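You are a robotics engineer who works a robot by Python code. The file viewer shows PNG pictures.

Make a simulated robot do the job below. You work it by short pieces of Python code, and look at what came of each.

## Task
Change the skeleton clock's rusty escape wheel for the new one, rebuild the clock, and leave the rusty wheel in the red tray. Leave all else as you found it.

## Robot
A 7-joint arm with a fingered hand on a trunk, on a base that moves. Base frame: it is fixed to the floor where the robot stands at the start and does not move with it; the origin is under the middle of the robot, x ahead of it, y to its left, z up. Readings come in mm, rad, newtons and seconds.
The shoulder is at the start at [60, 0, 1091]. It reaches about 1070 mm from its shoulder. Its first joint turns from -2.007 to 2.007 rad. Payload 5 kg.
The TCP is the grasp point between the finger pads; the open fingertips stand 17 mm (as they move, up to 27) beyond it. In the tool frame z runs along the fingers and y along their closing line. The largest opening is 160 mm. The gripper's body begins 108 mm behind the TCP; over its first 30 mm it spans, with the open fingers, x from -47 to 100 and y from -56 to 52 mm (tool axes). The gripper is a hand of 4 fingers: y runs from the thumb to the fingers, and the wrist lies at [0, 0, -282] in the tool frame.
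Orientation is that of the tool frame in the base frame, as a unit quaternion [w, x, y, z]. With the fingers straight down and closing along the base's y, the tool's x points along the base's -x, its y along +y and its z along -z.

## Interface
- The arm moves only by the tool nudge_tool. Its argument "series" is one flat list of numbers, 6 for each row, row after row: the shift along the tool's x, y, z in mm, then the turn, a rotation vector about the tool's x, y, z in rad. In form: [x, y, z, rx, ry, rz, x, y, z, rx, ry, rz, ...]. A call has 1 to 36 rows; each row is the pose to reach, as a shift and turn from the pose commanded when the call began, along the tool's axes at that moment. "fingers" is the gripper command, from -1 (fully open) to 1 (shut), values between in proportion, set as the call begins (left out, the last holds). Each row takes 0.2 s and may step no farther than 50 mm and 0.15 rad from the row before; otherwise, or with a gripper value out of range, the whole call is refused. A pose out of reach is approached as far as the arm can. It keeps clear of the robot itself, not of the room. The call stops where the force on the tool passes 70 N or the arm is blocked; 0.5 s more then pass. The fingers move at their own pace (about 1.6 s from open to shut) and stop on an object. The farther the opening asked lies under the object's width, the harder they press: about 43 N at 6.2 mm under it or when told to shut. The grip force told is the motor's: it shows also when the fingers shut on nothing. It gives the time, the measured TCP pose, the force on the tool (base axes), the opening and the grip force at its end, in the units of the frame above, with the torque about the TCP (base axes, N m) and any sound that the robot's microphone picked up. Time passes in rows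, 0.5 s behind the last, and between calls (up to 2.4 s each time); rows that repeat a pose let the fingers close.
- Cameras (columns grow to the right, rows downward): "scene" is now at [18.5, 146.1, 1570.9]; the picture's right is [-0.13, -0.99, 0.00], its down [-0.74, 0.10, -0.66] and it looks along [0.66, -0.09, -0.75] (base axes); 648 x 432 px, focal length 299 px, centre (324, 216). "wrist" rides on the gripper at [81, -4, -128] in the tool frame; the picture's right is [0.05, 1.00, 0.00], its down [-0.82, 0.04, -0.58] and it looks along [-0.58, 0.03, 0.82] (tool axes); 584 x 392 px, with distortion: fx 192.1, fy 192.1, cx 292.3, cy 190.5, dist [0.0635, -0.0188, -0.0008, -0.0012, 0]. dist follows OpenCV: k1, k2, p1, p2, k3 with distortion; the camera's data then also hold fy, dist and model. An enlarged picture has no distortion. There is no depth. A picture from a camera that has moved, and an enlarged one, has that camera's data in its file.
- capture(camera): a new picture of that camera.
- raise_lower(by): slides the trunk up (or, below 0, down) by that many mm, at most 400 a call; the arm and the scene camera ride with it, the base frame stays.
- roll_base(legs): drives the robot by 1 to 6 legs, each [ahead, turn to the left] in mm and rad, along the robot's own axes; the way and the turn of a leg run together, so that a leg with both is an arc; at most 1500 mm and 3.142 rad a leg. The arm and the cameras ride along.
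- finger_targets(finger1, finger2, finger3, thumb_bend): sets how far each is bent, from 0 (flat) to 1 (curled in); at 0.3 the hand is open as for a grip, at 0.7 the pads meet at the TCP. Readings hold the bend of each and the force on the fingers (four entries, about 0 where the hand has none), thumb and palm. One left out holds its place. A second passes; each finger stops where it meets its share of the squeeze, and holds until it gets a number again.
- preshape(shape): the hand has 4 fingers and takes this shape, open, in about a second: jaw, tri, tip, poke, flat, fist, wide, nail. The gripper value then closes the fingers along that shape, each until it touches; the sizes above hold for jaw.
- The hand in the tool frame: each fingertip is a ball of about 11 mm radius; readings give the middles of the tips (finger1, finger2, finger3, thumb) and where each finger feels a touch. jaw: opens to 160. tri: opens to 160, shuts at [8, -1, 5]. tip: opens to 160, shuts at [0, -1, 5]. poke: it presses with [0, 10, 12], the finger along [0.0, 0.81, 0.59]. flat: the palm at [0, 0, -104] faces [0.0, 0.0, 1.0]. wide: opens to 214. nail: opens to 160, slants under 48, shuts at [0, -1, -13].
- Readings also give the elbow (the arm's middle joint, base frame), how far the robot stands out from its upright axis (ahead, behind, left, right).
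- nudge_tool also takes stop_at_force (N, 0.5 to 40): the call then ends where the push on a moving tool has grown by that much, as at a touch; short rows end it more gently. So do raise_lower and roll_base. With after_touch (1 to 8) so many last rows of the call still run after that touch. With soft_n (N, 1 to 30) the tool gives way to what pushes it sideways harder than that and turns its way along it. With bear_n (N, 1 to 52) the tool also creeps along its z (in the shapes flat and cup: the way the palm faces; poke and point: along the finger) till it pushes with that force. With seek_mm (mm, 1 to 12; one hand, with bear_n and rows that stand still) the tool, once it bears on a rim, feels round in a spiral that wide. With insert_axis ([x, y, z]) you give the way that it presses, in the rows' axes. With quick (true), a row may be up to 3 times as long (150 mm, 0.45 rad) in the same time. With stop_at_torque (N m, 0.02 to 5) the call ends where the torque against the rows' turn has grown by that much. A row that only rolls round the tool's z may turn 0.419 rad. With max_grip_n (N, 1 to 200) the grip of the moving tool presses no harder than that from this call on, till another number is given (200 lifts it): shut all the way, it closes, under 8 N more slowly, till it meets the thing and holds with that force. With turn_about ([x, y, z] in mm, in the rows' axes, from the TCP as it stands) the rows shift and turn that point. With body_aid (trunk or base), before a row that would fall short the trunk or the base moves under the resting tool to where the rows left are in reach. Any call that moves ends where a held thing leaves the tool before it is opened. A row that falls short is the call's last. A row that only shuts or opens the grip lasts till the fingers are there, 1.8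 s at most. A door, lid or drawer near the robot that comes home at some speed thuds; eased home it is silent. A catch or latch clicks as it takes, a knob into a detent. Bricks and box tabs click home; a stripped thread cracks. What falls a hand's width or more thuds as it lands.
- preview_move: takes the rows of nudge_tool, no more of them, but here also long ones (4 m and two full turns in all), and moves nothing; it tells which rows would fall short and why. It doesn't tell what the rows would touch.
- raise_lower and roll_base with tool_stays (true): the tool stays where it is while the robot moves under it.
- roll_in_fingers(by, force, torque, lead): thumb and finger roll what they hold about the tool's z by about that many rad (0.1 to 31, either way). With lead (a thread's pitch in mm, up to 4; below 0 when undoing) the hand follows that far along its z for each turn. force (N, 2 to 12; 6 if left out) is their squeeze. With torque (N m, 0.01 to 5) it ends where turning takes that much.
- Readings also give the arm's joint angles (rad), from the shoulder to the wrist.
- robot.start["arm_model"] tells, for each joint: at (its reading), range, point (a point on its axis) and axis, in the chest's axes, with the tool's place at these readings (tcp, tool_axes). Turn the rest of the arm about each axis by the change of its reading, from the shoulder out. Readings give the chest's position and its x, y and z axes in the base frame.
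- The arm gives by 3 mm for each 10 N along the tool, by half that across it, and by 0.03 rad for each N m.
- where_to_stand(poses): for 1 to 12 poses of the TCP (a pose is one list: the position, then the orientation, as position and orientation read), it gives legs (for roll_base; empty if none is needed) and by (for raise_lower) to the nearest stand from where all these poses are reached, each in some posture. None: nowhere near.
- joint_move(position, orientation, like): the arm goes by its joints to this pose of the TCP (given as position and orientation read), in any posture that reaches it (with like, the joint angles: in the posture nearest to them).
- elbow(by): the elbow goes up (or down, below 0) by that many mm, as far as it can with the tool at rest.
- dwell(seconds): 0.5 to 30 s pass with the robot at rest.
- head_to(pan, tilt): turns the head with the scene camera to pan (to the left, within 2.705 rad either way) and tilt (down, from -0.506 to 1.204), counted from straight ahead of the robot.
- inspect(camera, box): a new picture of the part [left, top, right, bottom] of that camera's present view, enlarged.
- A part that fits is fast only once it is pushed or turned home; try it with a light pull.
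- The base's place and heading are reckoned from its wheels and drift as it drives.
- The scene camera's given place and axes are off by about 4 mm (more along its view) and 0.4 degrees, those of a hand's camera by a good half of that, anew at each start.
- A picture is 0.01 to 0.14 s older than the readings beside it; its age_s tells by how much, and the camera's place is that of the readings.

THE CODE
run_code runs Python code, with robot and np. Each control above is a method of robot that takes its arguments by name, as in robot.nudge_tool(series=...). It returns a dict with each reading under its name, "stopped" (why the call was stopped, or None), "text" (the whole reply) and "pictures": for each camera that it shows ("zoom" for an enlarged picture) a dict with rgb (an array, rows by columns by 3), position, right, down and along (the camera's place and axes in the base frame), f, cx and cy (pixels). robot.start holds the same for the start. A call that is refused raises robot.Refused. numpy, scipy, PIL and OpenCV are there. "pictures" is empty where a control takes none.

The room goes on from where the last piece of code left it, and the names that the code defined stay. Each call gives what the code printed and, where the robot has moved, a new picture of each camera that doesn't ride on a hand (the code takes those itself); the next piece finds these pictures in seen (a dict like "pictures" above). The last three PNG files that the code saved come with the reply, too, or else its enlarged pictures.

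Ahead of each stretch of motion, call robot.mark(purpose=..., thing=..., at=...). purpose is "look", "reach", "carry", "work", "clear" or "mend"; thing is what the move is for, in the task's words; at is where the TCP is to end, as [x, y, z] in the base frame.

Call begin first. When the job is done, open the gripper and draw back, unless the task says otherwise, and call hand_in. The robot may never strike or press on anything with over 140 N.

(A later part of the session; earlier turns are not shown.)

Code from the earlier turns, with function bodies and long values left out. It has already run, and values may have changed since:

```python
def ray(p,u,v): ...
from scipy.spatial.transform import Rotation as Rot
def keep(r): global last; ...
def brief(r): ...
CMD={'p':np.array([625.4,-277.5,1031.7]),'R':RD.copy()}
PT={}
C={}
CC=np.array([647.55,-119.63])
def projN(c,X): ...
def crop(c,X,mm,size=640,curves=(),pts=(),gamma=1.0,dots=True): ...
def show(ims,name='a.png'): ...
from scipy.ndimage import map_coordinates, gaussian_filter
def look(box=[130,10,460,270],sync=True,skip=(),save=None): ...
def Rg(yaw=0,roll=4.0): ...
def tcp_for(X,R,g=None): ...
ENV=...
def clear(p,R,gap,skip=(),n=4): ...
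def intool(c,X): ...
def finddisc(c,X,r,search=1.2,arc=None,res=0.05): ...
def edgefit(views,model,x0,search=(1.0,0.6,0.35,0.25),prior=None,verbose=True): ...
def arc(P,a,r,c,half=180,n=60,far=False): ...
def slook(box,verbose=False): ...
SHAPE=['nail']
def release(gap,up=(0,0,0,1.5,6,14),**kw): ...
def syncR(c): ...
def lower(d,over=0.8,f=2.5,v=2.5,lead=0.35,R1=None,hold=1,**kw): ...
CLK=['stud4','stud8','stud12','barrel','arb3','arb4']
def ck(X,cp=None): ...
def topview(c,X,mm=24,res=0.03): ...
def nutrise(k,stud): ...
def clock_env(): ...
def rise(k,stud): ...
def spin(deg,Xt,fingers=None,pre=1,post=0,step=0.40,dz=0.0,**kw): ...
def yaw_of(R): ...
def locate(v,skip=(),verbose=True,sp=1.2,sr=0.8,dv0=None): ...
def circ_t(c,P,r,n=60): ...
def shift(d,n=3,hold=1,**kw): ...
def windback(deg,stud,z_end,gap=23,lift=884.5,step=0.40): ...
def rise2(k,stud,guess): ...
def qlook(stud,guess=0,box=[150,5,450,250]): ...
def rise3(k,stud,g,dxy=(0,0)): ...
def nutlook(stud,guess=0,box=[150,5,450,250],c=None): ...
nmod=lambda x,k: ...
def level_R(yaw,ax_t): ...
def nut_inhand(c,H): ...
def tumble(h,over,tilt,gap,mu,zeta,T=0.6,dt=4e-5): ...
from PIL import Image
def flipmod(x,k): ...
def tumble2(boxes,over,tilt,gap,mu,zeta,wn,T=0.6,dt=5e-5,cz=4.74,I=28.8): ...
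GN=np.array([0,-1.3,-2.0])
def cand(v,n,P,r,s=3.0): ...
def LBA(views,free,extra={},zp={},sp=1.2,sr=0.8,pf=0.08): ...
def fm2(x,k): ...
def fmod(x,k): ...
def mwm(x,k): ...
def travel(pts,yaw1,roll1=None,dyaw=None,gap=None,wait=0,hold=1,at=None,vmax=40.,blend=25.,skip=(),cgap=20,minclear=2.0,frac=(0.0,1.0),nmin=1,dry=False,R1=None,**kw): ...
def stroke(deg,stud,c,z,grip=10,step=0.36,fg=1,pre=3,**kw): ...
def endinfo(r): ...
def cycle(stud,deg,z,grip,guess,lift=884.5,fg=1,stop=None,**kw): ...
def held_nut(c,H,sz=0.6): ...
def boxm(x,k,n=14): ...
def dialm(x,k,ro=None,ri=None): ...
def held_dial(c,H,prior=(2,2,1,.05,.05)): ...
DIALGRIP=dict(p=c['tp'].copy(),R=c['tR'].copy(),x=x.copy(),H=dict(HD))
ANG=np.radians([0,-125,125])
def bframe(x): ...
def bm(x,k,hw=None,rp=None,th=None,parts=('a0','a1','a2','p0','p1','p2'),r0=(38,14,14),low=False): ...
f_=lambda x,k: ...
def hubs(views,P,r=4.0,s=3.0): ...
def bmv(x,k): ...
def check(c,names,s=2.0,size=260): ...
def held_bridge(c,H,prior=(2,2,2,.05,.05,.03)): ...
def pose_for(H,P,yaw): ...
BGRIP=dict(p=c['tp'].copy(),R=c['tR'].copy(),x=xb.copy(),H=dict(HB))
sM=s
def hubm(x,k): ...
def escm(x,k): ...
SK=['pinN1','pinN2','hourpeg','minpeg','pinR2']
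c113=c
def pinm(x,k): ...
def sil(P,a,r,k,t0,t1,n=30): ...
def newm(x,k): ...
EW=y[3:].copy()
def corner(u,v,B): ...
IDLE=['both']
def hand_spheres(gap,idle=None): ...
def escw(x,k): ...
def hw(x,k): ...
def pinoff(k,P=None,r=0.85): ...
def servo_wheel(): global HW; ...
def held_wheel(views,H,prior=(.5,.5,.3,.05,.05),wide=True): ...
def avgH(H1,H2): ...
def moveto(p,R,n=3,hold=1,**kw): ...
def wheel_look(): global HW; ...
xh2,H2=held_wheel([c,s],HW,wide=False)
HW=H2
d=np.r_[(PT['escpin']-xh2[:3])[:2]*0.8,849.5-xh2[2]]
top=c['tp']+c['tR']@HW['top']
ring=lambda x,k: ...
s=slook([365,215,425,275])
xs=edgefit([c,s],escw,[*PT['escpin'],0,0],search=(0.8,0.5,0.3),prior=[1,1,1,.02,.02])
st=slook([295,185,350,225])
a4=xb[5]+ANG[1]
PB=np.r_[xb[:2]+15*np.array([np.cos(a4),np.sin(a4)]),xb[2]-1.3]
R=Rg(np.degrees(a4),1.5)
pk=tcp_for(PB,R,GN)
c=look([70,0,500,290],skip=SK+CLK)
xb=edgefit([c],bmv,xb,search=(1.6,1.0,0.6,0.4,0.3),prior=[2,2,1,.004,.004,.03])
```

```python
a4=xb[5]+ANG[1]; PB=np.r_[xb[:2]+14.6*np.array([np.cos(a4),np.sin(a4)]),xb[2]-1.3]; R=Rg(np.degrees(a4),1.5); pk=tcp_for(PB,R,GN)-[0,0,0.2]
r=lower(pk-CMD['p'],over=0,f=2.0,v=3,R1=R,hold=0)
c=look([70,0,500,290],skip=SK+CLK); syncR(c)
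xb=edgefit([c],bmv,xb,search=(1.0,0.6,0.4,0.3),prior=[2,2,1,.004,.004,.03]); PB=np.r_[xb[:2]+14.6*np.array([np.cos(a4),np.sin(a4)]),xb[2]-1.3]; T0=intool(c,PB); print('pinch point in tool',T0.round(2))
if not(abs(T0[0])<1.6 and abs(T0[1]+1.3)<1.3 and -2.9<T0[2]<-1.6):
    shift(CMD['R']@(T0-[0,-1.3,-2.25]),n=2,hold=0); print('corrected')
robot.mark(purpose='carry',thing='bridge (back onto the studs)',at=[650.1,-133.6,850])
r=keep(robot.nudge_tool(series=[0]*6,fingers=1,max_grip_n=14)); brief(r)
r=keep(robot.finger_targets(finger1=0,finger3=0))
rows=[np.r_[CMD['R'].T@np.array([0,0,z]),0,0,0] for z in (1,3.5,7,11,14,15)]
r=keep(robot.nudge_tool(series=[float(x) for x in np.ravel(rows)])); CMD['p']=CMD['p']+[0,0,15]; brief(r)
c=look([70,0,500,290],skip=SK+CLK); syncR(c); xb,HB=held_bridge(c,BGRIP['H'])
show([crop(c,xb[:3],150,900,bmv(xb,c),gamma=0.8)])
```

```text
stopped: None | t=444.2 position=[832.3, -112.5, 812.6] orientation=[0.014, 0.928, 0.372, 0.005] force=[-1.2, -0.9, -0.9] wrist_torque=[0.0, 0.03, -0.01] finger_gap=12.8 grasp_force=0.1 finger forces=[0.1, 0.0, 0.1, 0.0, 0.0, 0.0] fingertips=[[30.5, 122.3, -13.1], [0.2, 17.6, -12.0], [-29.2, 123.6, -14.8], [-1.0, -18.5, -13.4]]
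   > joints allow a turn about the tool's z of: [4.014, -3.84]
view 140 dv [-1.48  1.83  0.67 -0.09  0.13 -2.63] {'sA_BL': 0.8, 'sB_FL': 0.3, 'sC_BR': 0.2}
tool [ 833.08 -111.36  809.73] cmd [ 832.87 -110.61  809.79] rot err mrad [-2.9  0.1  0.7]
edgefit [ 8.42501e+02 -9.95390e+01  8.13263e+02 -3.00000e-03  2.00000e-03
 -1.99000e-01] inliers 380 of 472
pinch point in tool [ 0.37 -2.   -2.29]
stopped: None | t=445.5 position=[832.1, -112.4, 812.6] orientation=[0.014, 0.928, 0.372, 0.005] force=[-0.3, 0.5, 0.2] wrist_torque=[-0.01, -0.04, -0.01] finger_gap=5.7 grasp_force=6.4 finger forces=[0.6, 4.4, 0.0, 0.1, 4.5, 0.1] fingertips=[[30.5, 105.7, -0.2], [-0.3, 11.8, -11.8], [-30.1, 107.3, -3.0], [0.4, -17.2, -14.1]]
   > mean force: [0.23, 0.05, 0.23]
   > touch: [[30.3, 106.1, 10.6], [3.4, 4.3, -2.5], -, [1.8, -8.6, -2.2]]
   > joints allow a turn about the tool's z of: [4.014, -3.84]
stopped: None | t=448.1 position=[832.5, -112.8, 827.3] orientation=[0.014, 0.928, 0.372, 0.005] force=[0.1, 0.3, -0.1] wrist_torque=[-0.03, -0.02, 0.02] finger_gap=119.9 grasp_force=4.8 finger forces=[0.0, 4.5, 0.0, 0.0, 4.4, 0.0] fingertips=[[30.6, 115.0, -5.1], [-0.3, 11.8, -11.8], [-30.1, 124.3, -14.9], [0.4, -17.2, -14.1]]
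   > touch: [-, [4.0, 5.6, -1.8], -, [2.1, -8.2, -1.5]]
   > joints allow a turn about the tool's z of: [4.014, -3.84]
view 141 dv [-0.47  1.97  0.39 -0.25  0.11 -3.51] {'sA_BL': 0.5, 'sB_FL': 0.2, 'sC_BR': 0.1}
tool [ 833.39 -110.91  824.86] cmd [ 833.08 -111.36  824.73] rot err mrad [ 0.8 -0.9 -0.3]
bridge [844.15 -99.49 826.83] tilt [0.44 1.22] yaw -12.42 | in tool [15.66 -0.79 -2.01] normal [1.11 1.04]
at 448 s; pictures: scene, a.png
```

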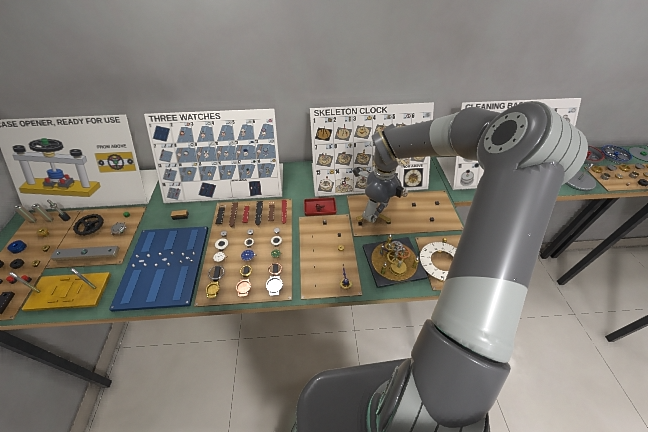

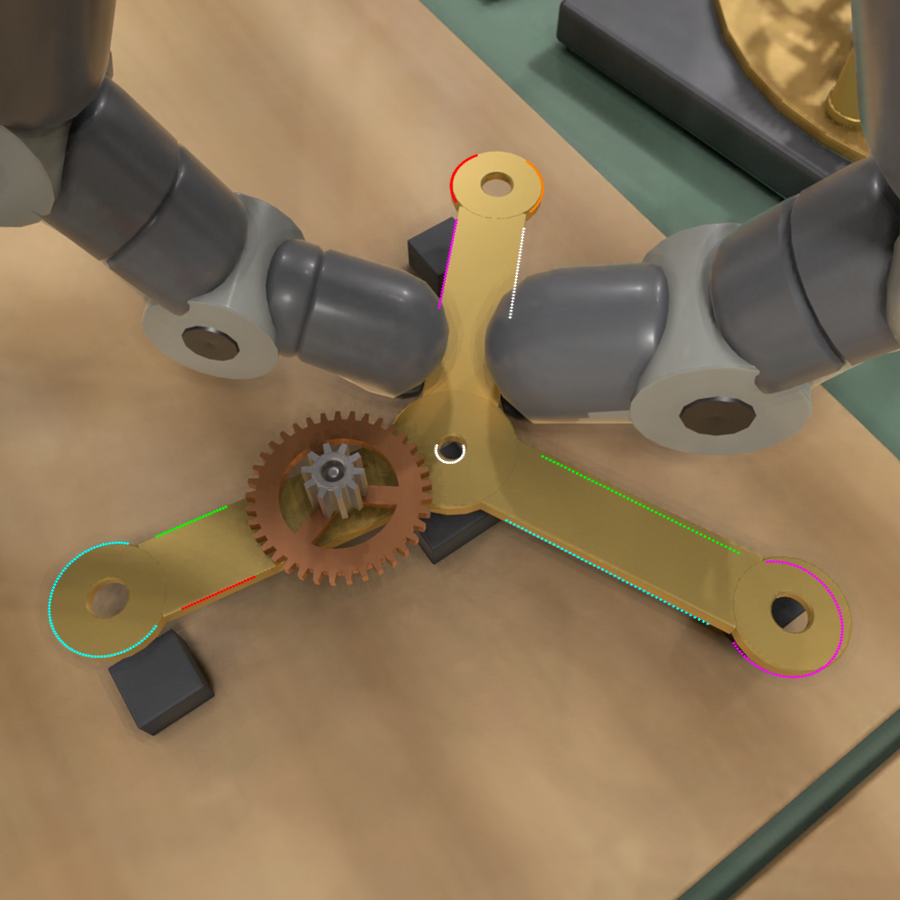

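```python
_bmv=bmv
def bmv2(x,k):
    P,Rb=bframe(x); out=_bmv(x,k)
    for a in ANG: out.append(arc(P+58.15*(Rb@np.array([np.cos(a),np.sin(a),0])),Rb[:,2],HR[0],k,180,n=50))
    return out
HR=[3.2]
y=edgefit([C[140]],lambda x,k:(HR.__setitem__(0,x[6]),bmv2(x[:6],k))[1],[842.5,-99.54,813.26,0,0,-0.199,3.2],search=(0.6,0.4,0.3),prior=[1,1,1,.004,.004,.02,.5]); HR[0]=y[6]
def score(model,x,k,G_=None):
    if G_ is None:
        F=gaussian_filter(np.sqrt(k['rgb'].astype(np.float32)+8),(1.0,1.0,0)); G_=np.sqrt(sum((np.gradient(F,axis=i)**2).sum(2) for i in (0,1)))
    q=projN(k,np.vstack(model(x,k)))-.5; return np.mean(np.sqrt(map_coordinates(G_,[q[:,1],q[:,0]],order=1))),G_
def held_bridge(c,H,prior=(2,2,2,.05,.05,.03),starts=((0,0),(3,0),(-3,0),(0,3),(0,-3))):
    best=None; G_=None
    for dx,dy in starts:
        Q=Rot.from_rotvec(np.radians([dx,dy,0])).as_matrix(); g=np.array([0,-1.3,-2.]); P=c['tp']+c['tR']@(g+Q@(H['c']-g)); Rb=c['tR']@Q@H['R']; a=Rb[:,2]
        x=edgefit([c],bmv2,np.r_[P,a[:2]/a[2],np.arctan2(Rb[1,0],Rb[0,0])],search=(1.6,1.0,0.6,0.4,0.3),prior=prior,verbose=False); sc,G_=score(bmv2,x,c,G_)
        if best is None or sc>best[0]: best=(sc,x)
    x=best[1]; P,Rb=bframe(x); H2=dict(c=intool(c,P),R=c['tR'].T@Rb)
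    print('bridge',x[:3].round(2),'tilt',np.degrees(x[3:5]).round(2),'yaw',np.degrees(x[5]).round(2),'| in tool',H2['c'].round(2),'normal',np.degrees(H2['R'][:2,2]).round(2),'score',round(best[0],2)); return x,H2
xb,HB=held_bridge(c,BGRIP['H']); show([crop(c,xb[:3],150,1000,bmv2(xb,c),gamma=0.8)])
```

```text
edgefit [ 8.42505e+02 -9.95670e+01  8.13220e+02 -2.00000e-03  2.00000e-03
 -1.99000e-01  2.96200e+00] inliers 493 of 623
bridge [843.97 -99.11 828.18] tilt [-0.01  0.18] yaw -11.98 | in tool [15.79 -1.15 -3.37] normal [0.07 1.48] score 0.76
at 448 s; pictures: a.png
```

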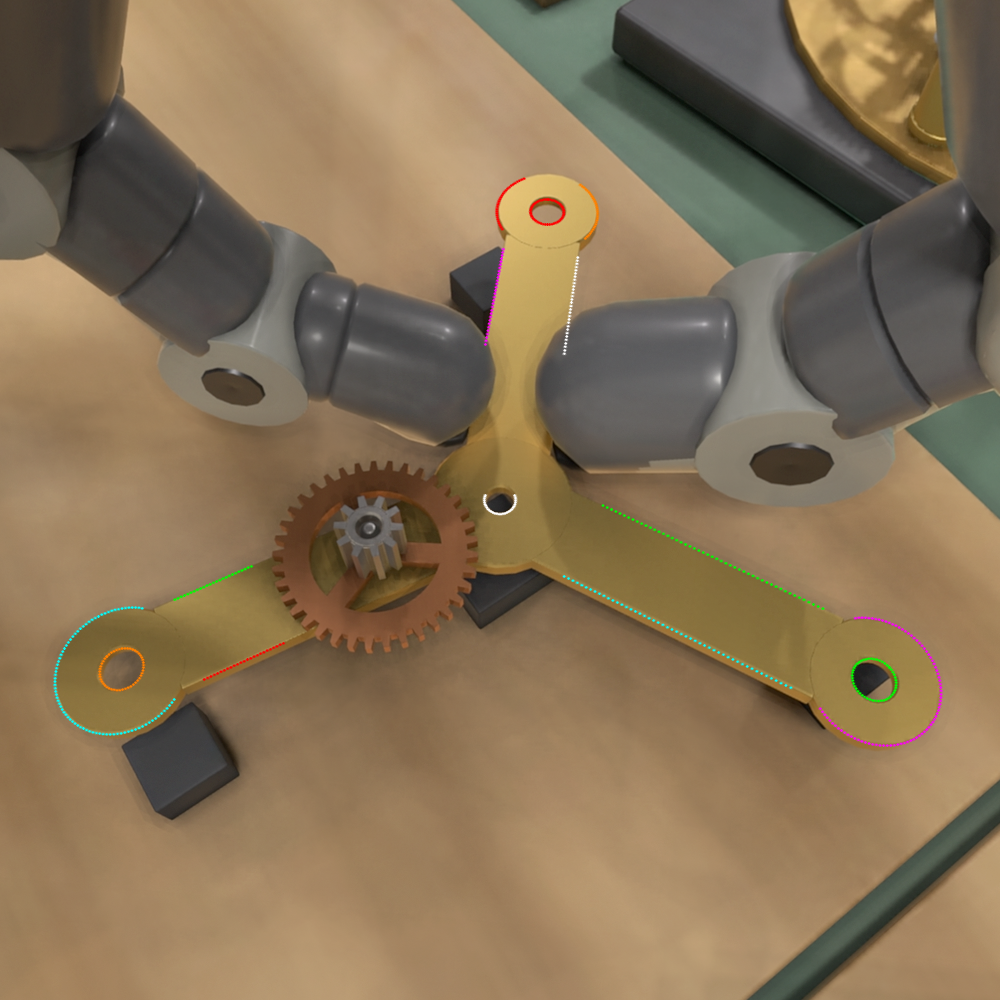

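```python
del ENV['bridgep'],ENV['mwp']
YB0=np.arctan2(*(PT['stud12'][:2]-CC)[::-1]); pk,R=pose_for(HB,[*CC,888.5],YB0)
travel([CMD['p']+[-6,0,45],[765,-122,894],pk+[0,0,8],pk],yaw_of(R),R1=R,cgap=5,hold=2,vmax=28,blend=22,frac=(0.25,0.8),skip=('stack',))
c=look([70,0,500,290],skip=SK+['barrel','arb3','arb4','stud4','stud8','stud12']); syncR(c); xb,HB=held_bridge(c,HB,starts=((0,0),(2,0),(-2,0)))
ob=check(c,['sC_FR','sA_FL','sA_BL','sB_FL','pinN3','stud4','stud8','stud12'])
s=slook([355,215,435,290])
show([crop(c,xb[:3]-[0,0,10],150,900,bmv2(xb,c),gamma=0.8,pts=[np.r_[CC,881.8]]),crop(s,xb[:3]-[0,0,10],150,900,bmv2(xb,s),gamma=0.8,pts=[np.r_[CC,881.8]])],'b.png')
```

```text
15 rows; turn 16 clearance [(('idle', 'card'), 4.6), (('thumb', 'bc'), 18.7), (('finger', 'bc'), 19.1), (('thumb', 'stud12'), 27.6)]
stopped: None | t=451.1 position=[648.3, -134.6, 885.0] orientation=[0.009, 0.867, 0.498, 0.008] force=[-0.2, 0.3, -0.7] wrist_torque=[0.0, 0.03, 0.04] finger_gap=119.8 grasp_force=4.9 finger forces=[0.0, 4.2, 0.0, 0.1, 4.2, 0.1] fingertips=[[30.6, 115.0, -5.1], [-0.3, 11.8, -11.8], [-30.1, 124.3, -14.9], [0.4, -17.2, -14.1]]
   > mean force: [0.29, -0.23, -0.82]
   > touch: [-, [4.4, 4.8, -1.5], -, [1.9, -8.0, -1.9]]
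   > joints allow a turn about the tool's z of: [5.061, -3.665]
view 142 dv [-1.64  1.15 -0.6   0.14  0.04 -0.78] {'sA_BL': 1.1, 'sA_FL': 0.4, 'sC_FR': 0.3, 'pinN3': 0.5}
tool [ 649.13 -133.36  883.66] cmd [ 649.81 -133.83  885.14] rot err mrad [2.3 1.5 2. ]
bridge [ 656.11 -118.98  887.15] tilt [0.46 0.79] yaw 4.06 | in tool [15.94 -1.17 -3.48] normal [1.05 1.33] score 0.96
sC_FR [-0.02 -0.02]; sA_FL [-0.1  -0.03]; sA_BL [0.19 0.09]; pinN3 [-0.13  0.09]; stud4 [ 1.56 -1.71]; stud8 [ 1.8  -0.48]; stud12 [-1.8   1.69];
at 451 s; pictures: scene, a.png, b.png
```

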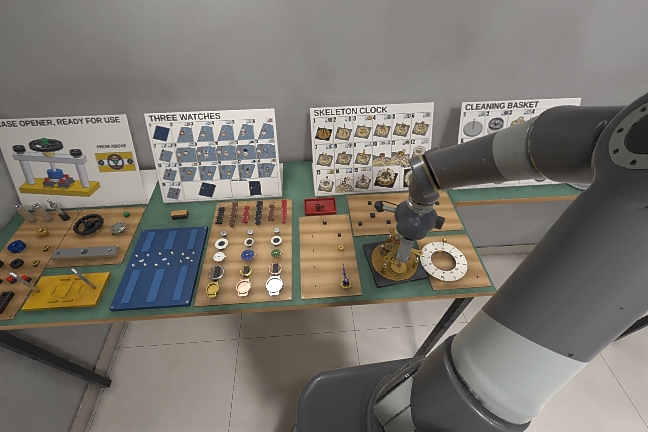

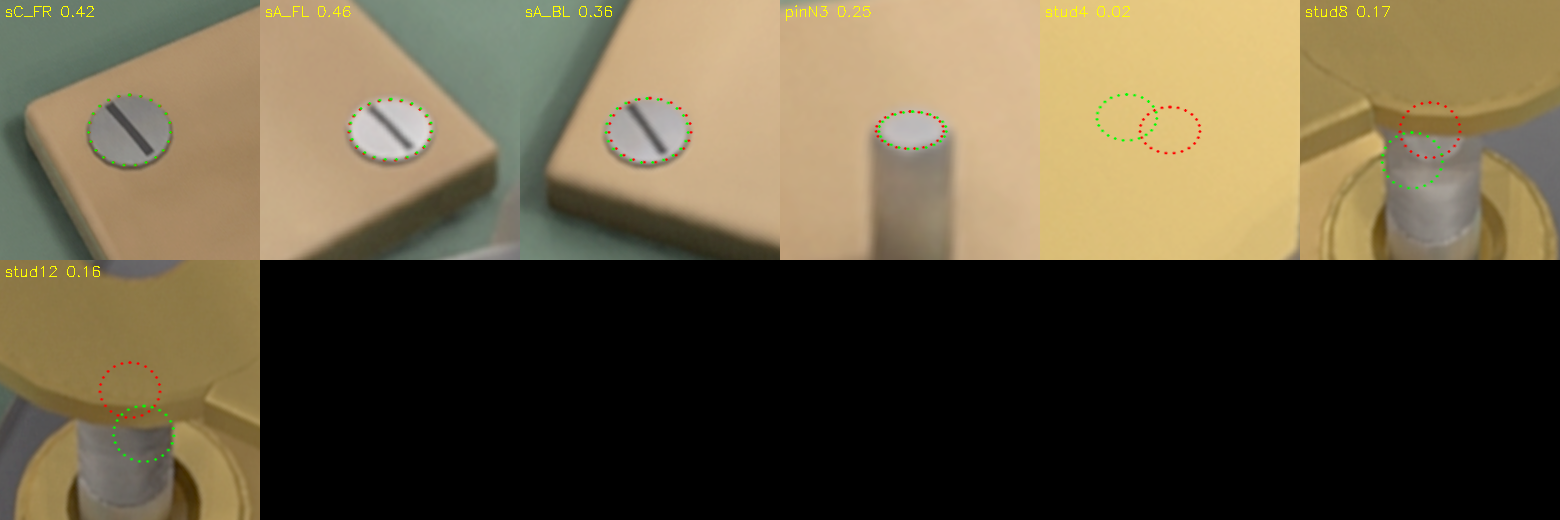

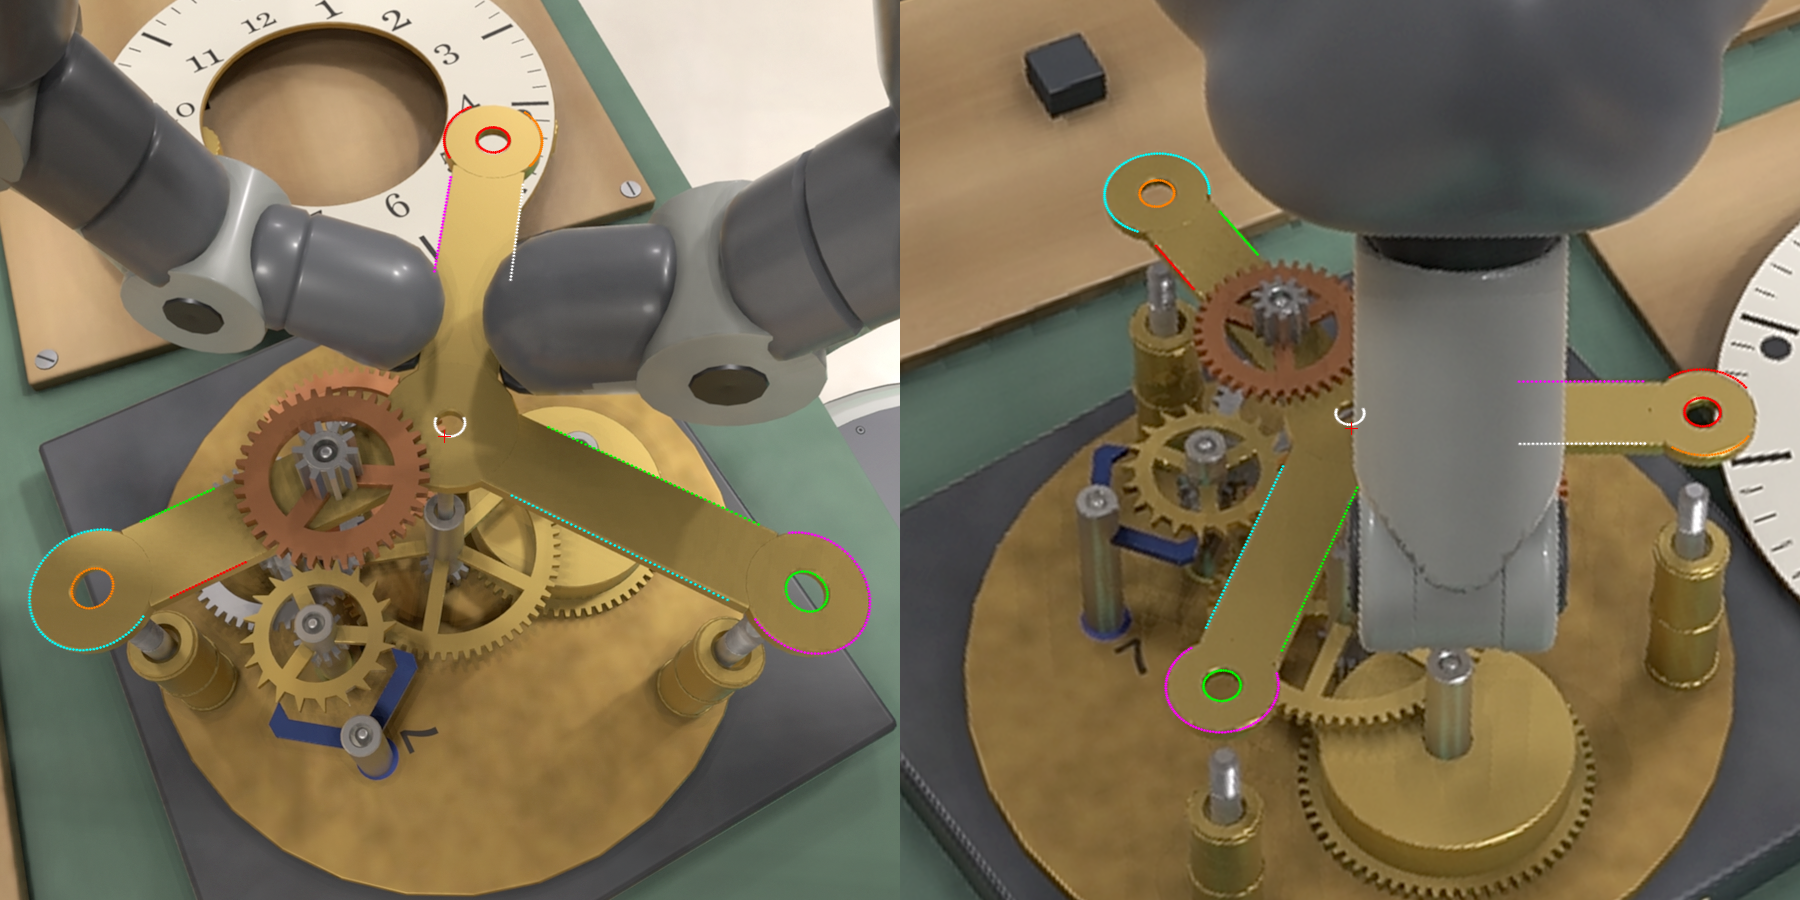

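```python
obs=[]
for k in (C[105],C[106],C[108],C[113],C[96],sM):
    X,sc=finddisc(k,np.r_[CC,881.8],0.85,1.3,res=0.04)
    if X is not None and sc>0.25: obs.append((k,*projN(k,X)[0])); print(k['v'],(X[:2]-CC).round(2),round(sc,2))
A=np.zeros((3,3)); b=np.zeros(3)
for k,u,v in obs:
    o,d=ray(k,u,v); M=np.eye(3)-np.outer(d,d); A+=M; b+=M@o
ARB=np.linalg.solve(A,b); print(ARB.round(2)); assert np.linalg.norm(ARB[:2]-CC)<0.6
CT=(ARB[:2]+CC)/2
pk,R=pose_for(HB,[*CT,885.6],YB0); r=moveto(pk,R,n=2,hold=1)
c=look([70,0,500,290],skip=SK+['barrel','arb3','arb4','stud4','stud8','stud12']); syncR(c); xb,HB=held_bridge(c,HB,starts=((0,0),))
print('off',(xb[:2]-CT).round(2))
show([crop(c,xb[:3]-[0,0,2],30,600,bmv2(xb,c),gamma=0.7,pts=[ARB])])
```

```text
105 [0.12 0.29] 0.56
106 [0.16 0.31] 0.52
108 [0.1  0.66] 0.55
113 [-0.13  0.03] 0.41
96 [0.27 0.05] 0.57
s112 [-0.46  0.31] 0.31
[ 656.68 -119.46  881.4 ]
view 144 dv [-0.85  3.07 -0.8   0.53  0.03 -0.28] {'sA_BL': 1.0, 'sA_FL': 0.5, 'sC_FR': 0.3, 'pinN3': 0.5}
tool [ 649.69 -133.59  881.5 ] cmd [ 649.73 -133.84  881.86] rot err mrad [ 1.1 -3.2  2.5]
bridge [ 656.61 -119.26  885.14] tilt [-0.35 -0.32] yaw 4.08 | in tool [15.93 -1.18 -3.34] normal [0.75 1.31] score 0.97
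off [-0.1   0.26]
at 452 s; pictures: scene, a.png
```

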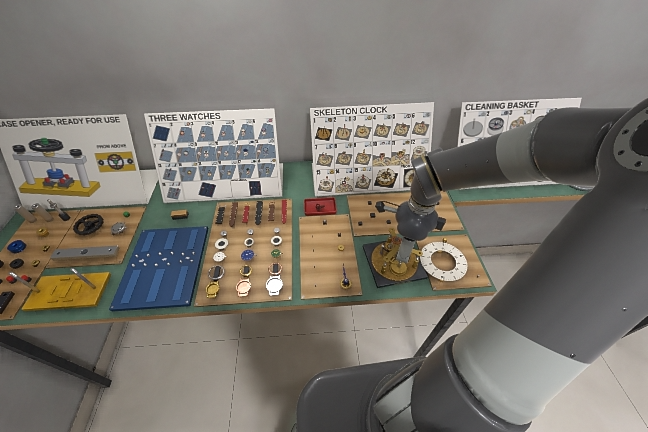

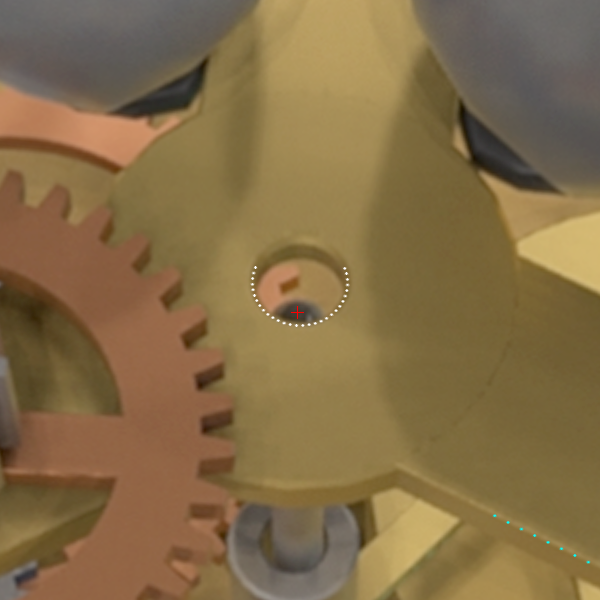

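```python
def holes_off(x):
    P,Rb=bframe(x); E=[P+58.15*(Rb@np.array([np.cos(a),np.sin(a),0]))-PT[n] for a,n in zip(ANG,('stud12','stud4','stud8'))]; print('holes - studs',np.round(E,2).tolist()); return np.array(E)
pk,R=pose_for(HB,[*CC,870.4],YB0); r=lower(pk-CMD['p'],over=0,f=1.8,v=2.2,R1=R,lead=0.3,hold=1)
c=look([70,0,500,290],skip=SK+['barrel','arb3','arb4','stud4','stud8','stud12']); syncR(c); xb,HB=held_bridge(c,HB,starts=((0,0),(2,0),(-2,0))); E=holes_off(xb)
s=slook([355,215,435,290]); ims=[]
for k in (c,s): ims.append(np.hstack([crop(k,PT[n]+[0,0,2],26,450,bmv2(xb,k)[-3:]+[arc(PT[n],[0,0,1],1.55,k,n=30)],gamma=0.7)['im'] for n in ('stud12','stud4','stud8')]))
Image.fromarray(np.vstack(ims)).save('a.png')
```

```text
stopped: stopped in row 6: the force on the tool changed by as much as was asked; the commanded pose now lies on the row's line, as far along as the tool got | t=453.7 position=[649.5, -136.4, 876.4] orientation=[0.01, 0.87, 0.493, 0.013] force=[-0.3, 0.6, -0.1] wrist_torque=[-0.03, 0.02, -0.01] finger_gap=119.9 grasp_force=4.6 finger forces=[0.1, 4.3, 0.0, 0.1, 4.3, 0.0] fingertips=[[30.6, 115.0, -5.1], [-0.3, 11.8, -11.8], [-30.1, 124.3, -14.9], [0.4, -17.2, -14.1]]
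   > touch: [-, [0.0, 5.2, -2.2], -, [-0.3, -7.7, -2.1]]
   > joints allow a turn about the tool's z of: [5.061, -3.665]
   > stopped in row 6: the force on the tool changed by as much as was asked; the commanded pose now lies on the row's line, as far along as the tool got
view 145 dv [-1.7   0.87 -0.94  0.08  0.04 -2.15] {'sA_BL': 1.2, 'sA_FL': 0.3, 'sC_FR': 0.3, 'pinN3': 0.5}
tool [ 649.34 -135.34  873.86] cmd [ 649.76 -133.91  866.89] rot err mrad [-3.3 -4.3 -6.1]
bridge [ 656.58 -120.01  877.07] tilt [-0.23  1.09] yaw 4.15 | in tool [16.91 -1.56 -3.05] normal [1.53 0.86] score 0.95
holes - studs [[-0.18, -0.19, 11.58], [0.03, -0.61, 12.26], [-0.39, -0.57, 10.42]]
at 454 s; pictures: scene, a.png
```

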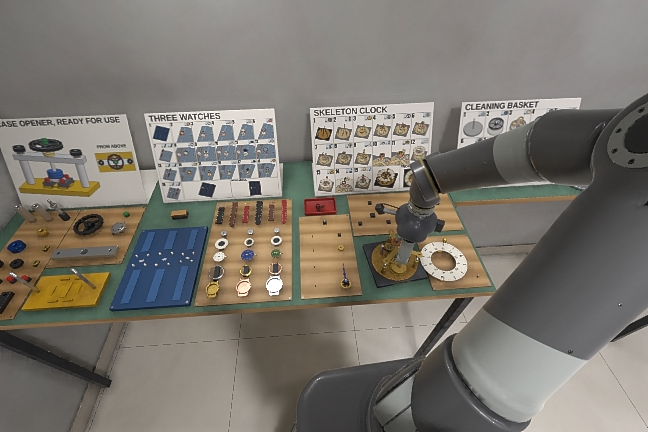

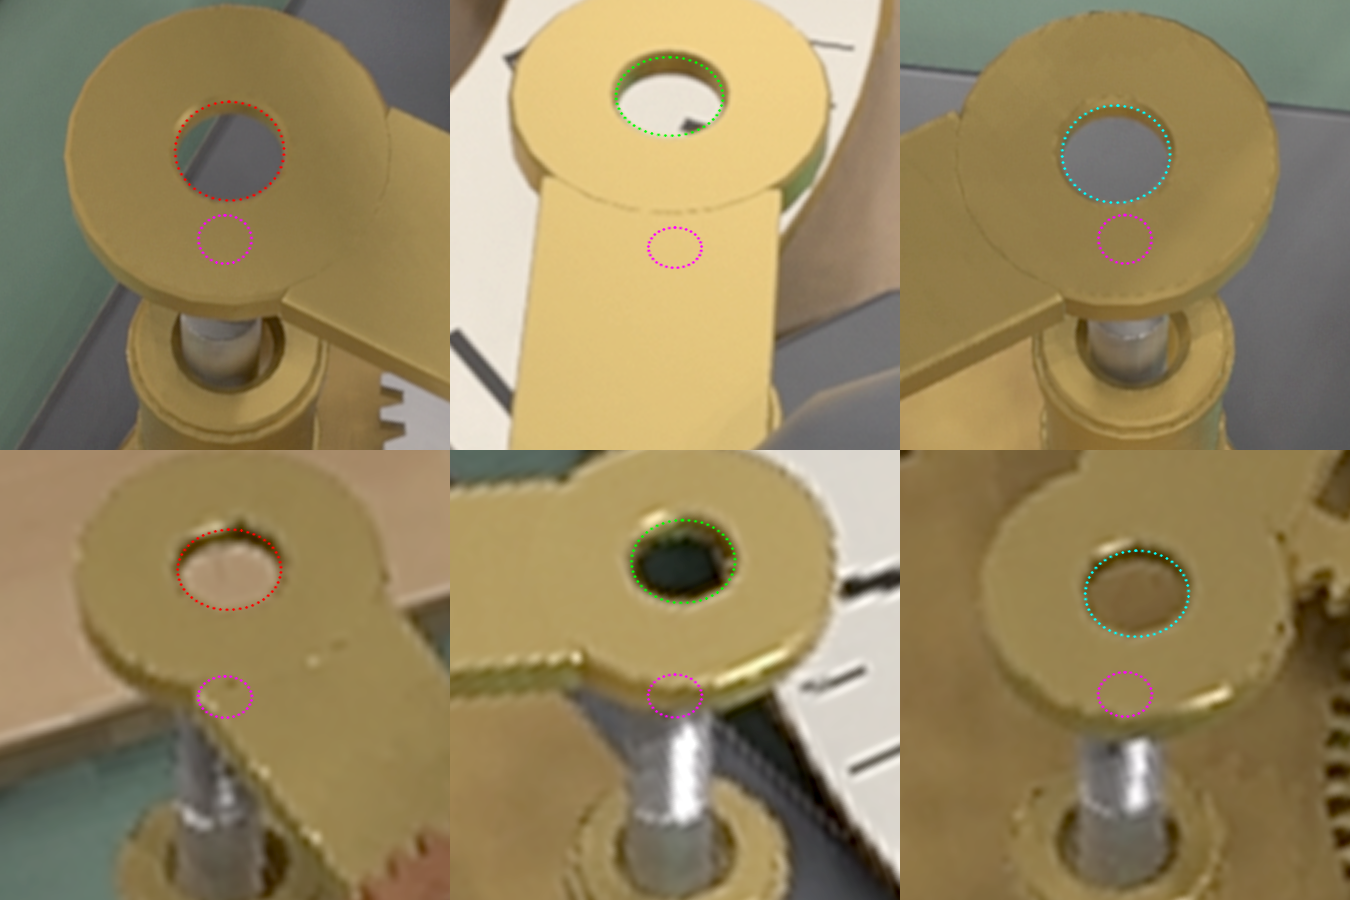

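```python
def bridge_look():
    global HB
    c=look([70,0,500,290],skip=SK+['barrel','arb3','arb4','stud4','stud8','stud12']); syncR(c); xb,HB=held_bridge(c,HB,starts=((0,0),(2,0),(-2,0))); E=holes_off(xb)
    s=slook([355,215,435,290]); ims=[]
    for k in (c,s): ims.append(np.hstack([crop(k,PT[n]+[0,0,-2],28,450,bmv2(xb,k)[-3:]+[arc(PT[n],[0,0,1],1.55,k,n=30)],gamma=0.7)['im'] for n in ('stud12','stud4','stud8')]))
    Image.fromarray(np.vstack(ims)).save('a.png'); return c,xb,E
pk,R=pose_for(HB,[*CC,870.6],YB0); print(pk-CMD['p']); r=lower(pk-CMD['p'],over=0,f=2.5,v=2.0,R1=R,lead=0.3,hold=1)
c,xb,E=bridge_look()
```

```text
[ 0.08858313  0.51942209 -6.73713513]
stopped: None | t=455.0 position=[648.9, -137.5, 868.6] orientation=[-0.002, 0.87, 0.493, 0.016] force=[0.4, 0.0, -0.8] wrist_torque=[0.01, 0.04, 0.01] finger_gap=119.9 grasp_force=4.7 finger forces=[0.0, 4.3, 0.0, 0.1, 4.3, 0.0] fingertips=[[30.6, 115.0, -5.1], [-0.3, 11.8, -11.8], [-30.1, 124.3, -14.9], [0.4, -17.2, -14.1]]
   > touch: [-, [0.4, 4.4, -1.5], -, [0.0, -8.4, -2.1]]
   > joints allow a turn about the tool's z of: [5.061, -3.665]
view 147 dv [-0.7   1.44  1.04 -0.05  0.24 -0.14] {'sA_BL': 0.8, 'sA_FL': 0.3, 'sC_FR': 0.2, 'pinN3': 0.8}
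tool [ 649.34 -135.34  866.69] cmd [ 649.43 -134.82  867.12] rot err mrad [3.9 4.3 4.1]
bridge [ 656.61 -120.11  870.13] tilt [ 0.27 -0.09] yaw 4.15 | in tool [16.9  -1.55 -2.99] normal [1.66 0.81] score 0.97
holes - studs [[-0.15, -0.29, 4.22], [0.06, -0.71, 4.54], [-0.36, -0.65, 4.72]]
at 455 s; pictures: scene, a.png
```

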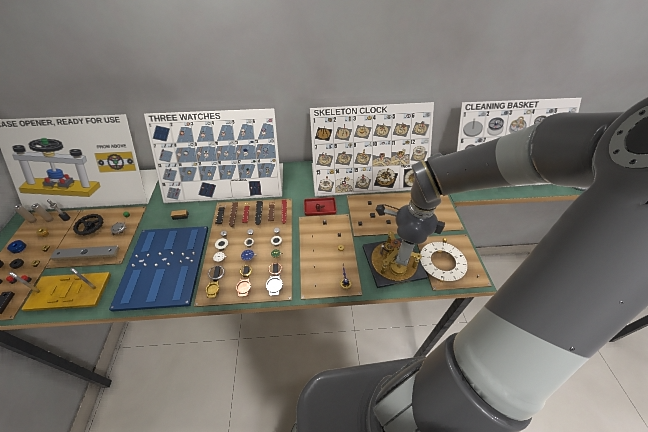

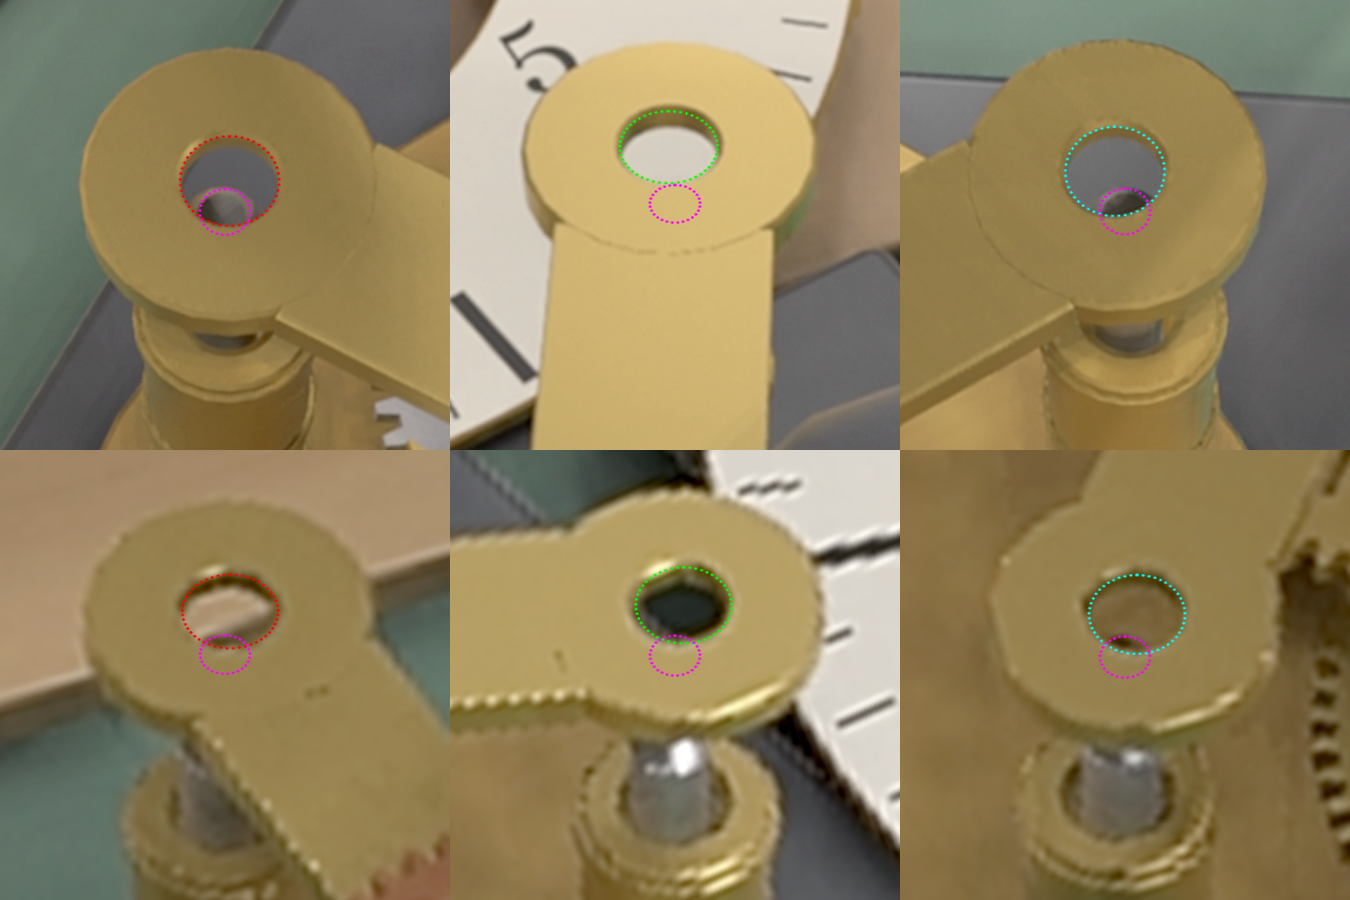

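```python
r=lower([0.15,0.55,853.3-xb[2]],over=0.5,f=2.5,v=2.2,lead=0.15,hold=0)
c=look([70,0,500,290],skip=SK+['barrel','arb3','arb4']); syncR(c); xb,HB=held_bridge(c,HB,starts=((0,0),(2,0),(-2,0))); E=holes_off(xb)
show([crop(c,xb[:3],150,1000,bmv2(xb,c),gamma=0.8)])
```

```text
stopped: None | t=457.4 position=[647.8, -135.2, 851.9] orientation=[-0.002, 0.869, 0.494, 0.015] force=[1.0, -0.5, 0.2] wrist_torque=[-0.02, -0.01, -0.01] finger_gap=119.9 grasp_force=3.8 finger forces=[0.0, 4.8, 0.0, 0.0, 3.5, 0.0] fingertips=[[30.6, 115.0, -5.1], [-0.3, 11.8, -11.8], [-30.1, 124.3, -14.9], [0.4, -17.2, -14.1]]
   > touch: [-, [2.2, 4.7, -2.6], -, [-2.3, -8.1, -1.7]]
   > joints allow a turn about the tool's z of: [4.887, -3.665]
view 149 dv [-1.37  1.74  0.42 -0.15  0.09 -1.18] {'sA_BL': 1.6, 'sA_FL': 0.3, 'sC_FR': 0.5, 'pinN3': 0.5, 'stud4': 1.1}
tool [ 648.97 -134.25  850.62] cmd [ 649.49 -134.79  849.36] rot err mrad [-0.5 -2.5  1. ]
bridge [ 656.27 -119.05  853.96] tilt [0.07 0.17] yaw 4.08 | in tool [16.88 -1.48 -2.88] normal [1.83 0.65] score 0.97
holes - studs [[-0.49, 0.7, -11.77], [-0.35, 0.38, -11.5], [-0.64, 0.45, -11.77]]
at 457 s; pictures: scene, a.png
```

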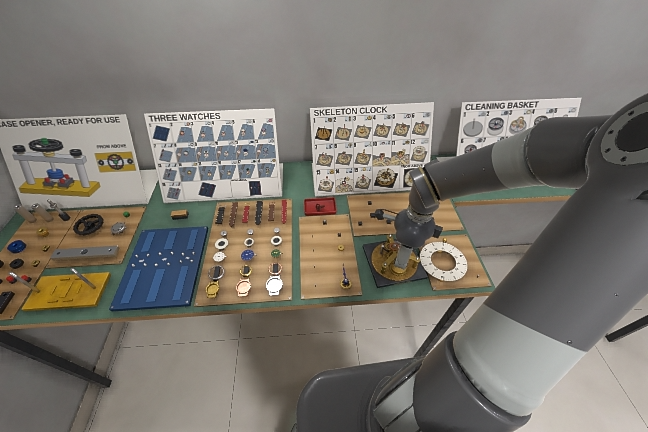

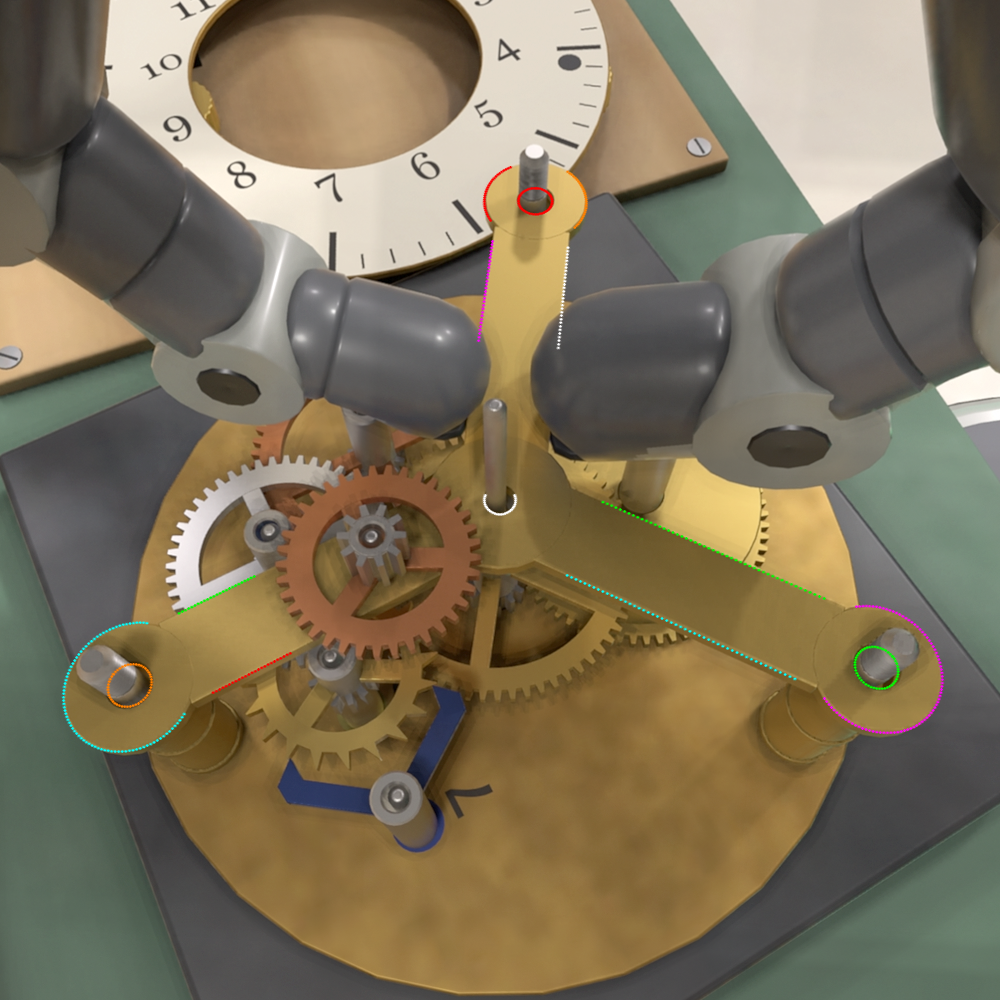

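```python
robot.mark(purpose='reach',thing='dial',at=DIALGRIP['p'].round(1).tolist())
ENV['mw']=('cyl',*ck([667.4,-120.1,0])[:2],4.8,850,863.8); ENV['mwdisc']=('cyl',*ck([667.4,-120.1,0])[:2],14.8,853.6,855.8)
travel([CMD['p']+[0,0,42],[644,-175,903],[638,-235,900]],-185,0,gap=12,wait=2,cgap=12,hold=1,frac=(0.35,1.0),blend=20,vmax=30,minclear=0)
ENV['bridge']=('cyl',*CC,66,816,853.7)
r=keep(robot.preshape(shape='jaw')); SHAPE[0]='jaw'
c=look([40,0,540,300],skip=SK); syncR(c); s=slook([355,225,435,295])
f_=lambda x,k:bm(x,k,parts=('a0','a1','a2','p0','p1','p2'))
y1=edgefit([s],f_,[*CC,853.4,0,0,YB0],search=(0.9,0.5,0.35),prior=[.3,.3,1,.02,.02,.01]); y0=edgefit([C['s102']],f_,[*CC,853.4,0,0,YB0],search=(0.9,0.5,0.35),prior=[.3,.3,1,.02,.02,.01])
show([crop(k,np.r_[CC,845],150,800,gamma=0.8) for k in (s,C['s102'])])
```

```text
17 rows; turn -64 clearance [(('thumb', 'barrel'), 1.6), (('finger', 'arb3'), 2.5), (('finger', 'mwdisc'), 4.1), (('thumb', 'stack'), 10.2)]
stopped: None | t=461.6 position=[639.1, -235.5, 903.4] orientation=[0.001, 0.999, -0.046, 0.002] force=[-1.0, -0.2, 0.1] wrist_torque=[0.02, -0.01, -0.04] finger_gap=11.8 grasp_force=0.0 finger forces=[0.0, 0.0, 0.1, 0.0, 0.1, 0.0] fingertips=[[30.1, 125.4, -15.3], [0.5, 15.9, -11.5], [-30.1, 124.5, -14.4], [0.0, -17.7, -13.8]]
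   > joints allow a turn about the tool's z of: [2.094, -4.538]
view 150 dv [-2.08  1.08  0.01 -0.05 -1.28  2.49] {'sA_BL': 1.8, 'sA_BR': 1.6, 'sA_FL': 0.9, 'sA_FR': 0.4, 'pinN3': 0.3, 'stud4': 0.7, 'stud8': 2.0, 'arb3': 0.6, 'arb4': 1.6}
tool [ 638.28 -235.05  899.61] cmd [ 638. -235.  900.] rot err mrad [-1.5 -4.8 -2.1]
edgefit [ 6.56638e+02 -1.19407e+02  8.52779e+02 -2.00000e-03 -2.00000e-03
  7.10000e-02] inliers 464 of 516
edgefit [ 6.56004e+02 -1.19653e+02  8.54304e+02  2.00000e-03 -2.00000e-03
  7.00000e-02] inliers 460 of 516
at 462 s; pictures: scene, a.png
```

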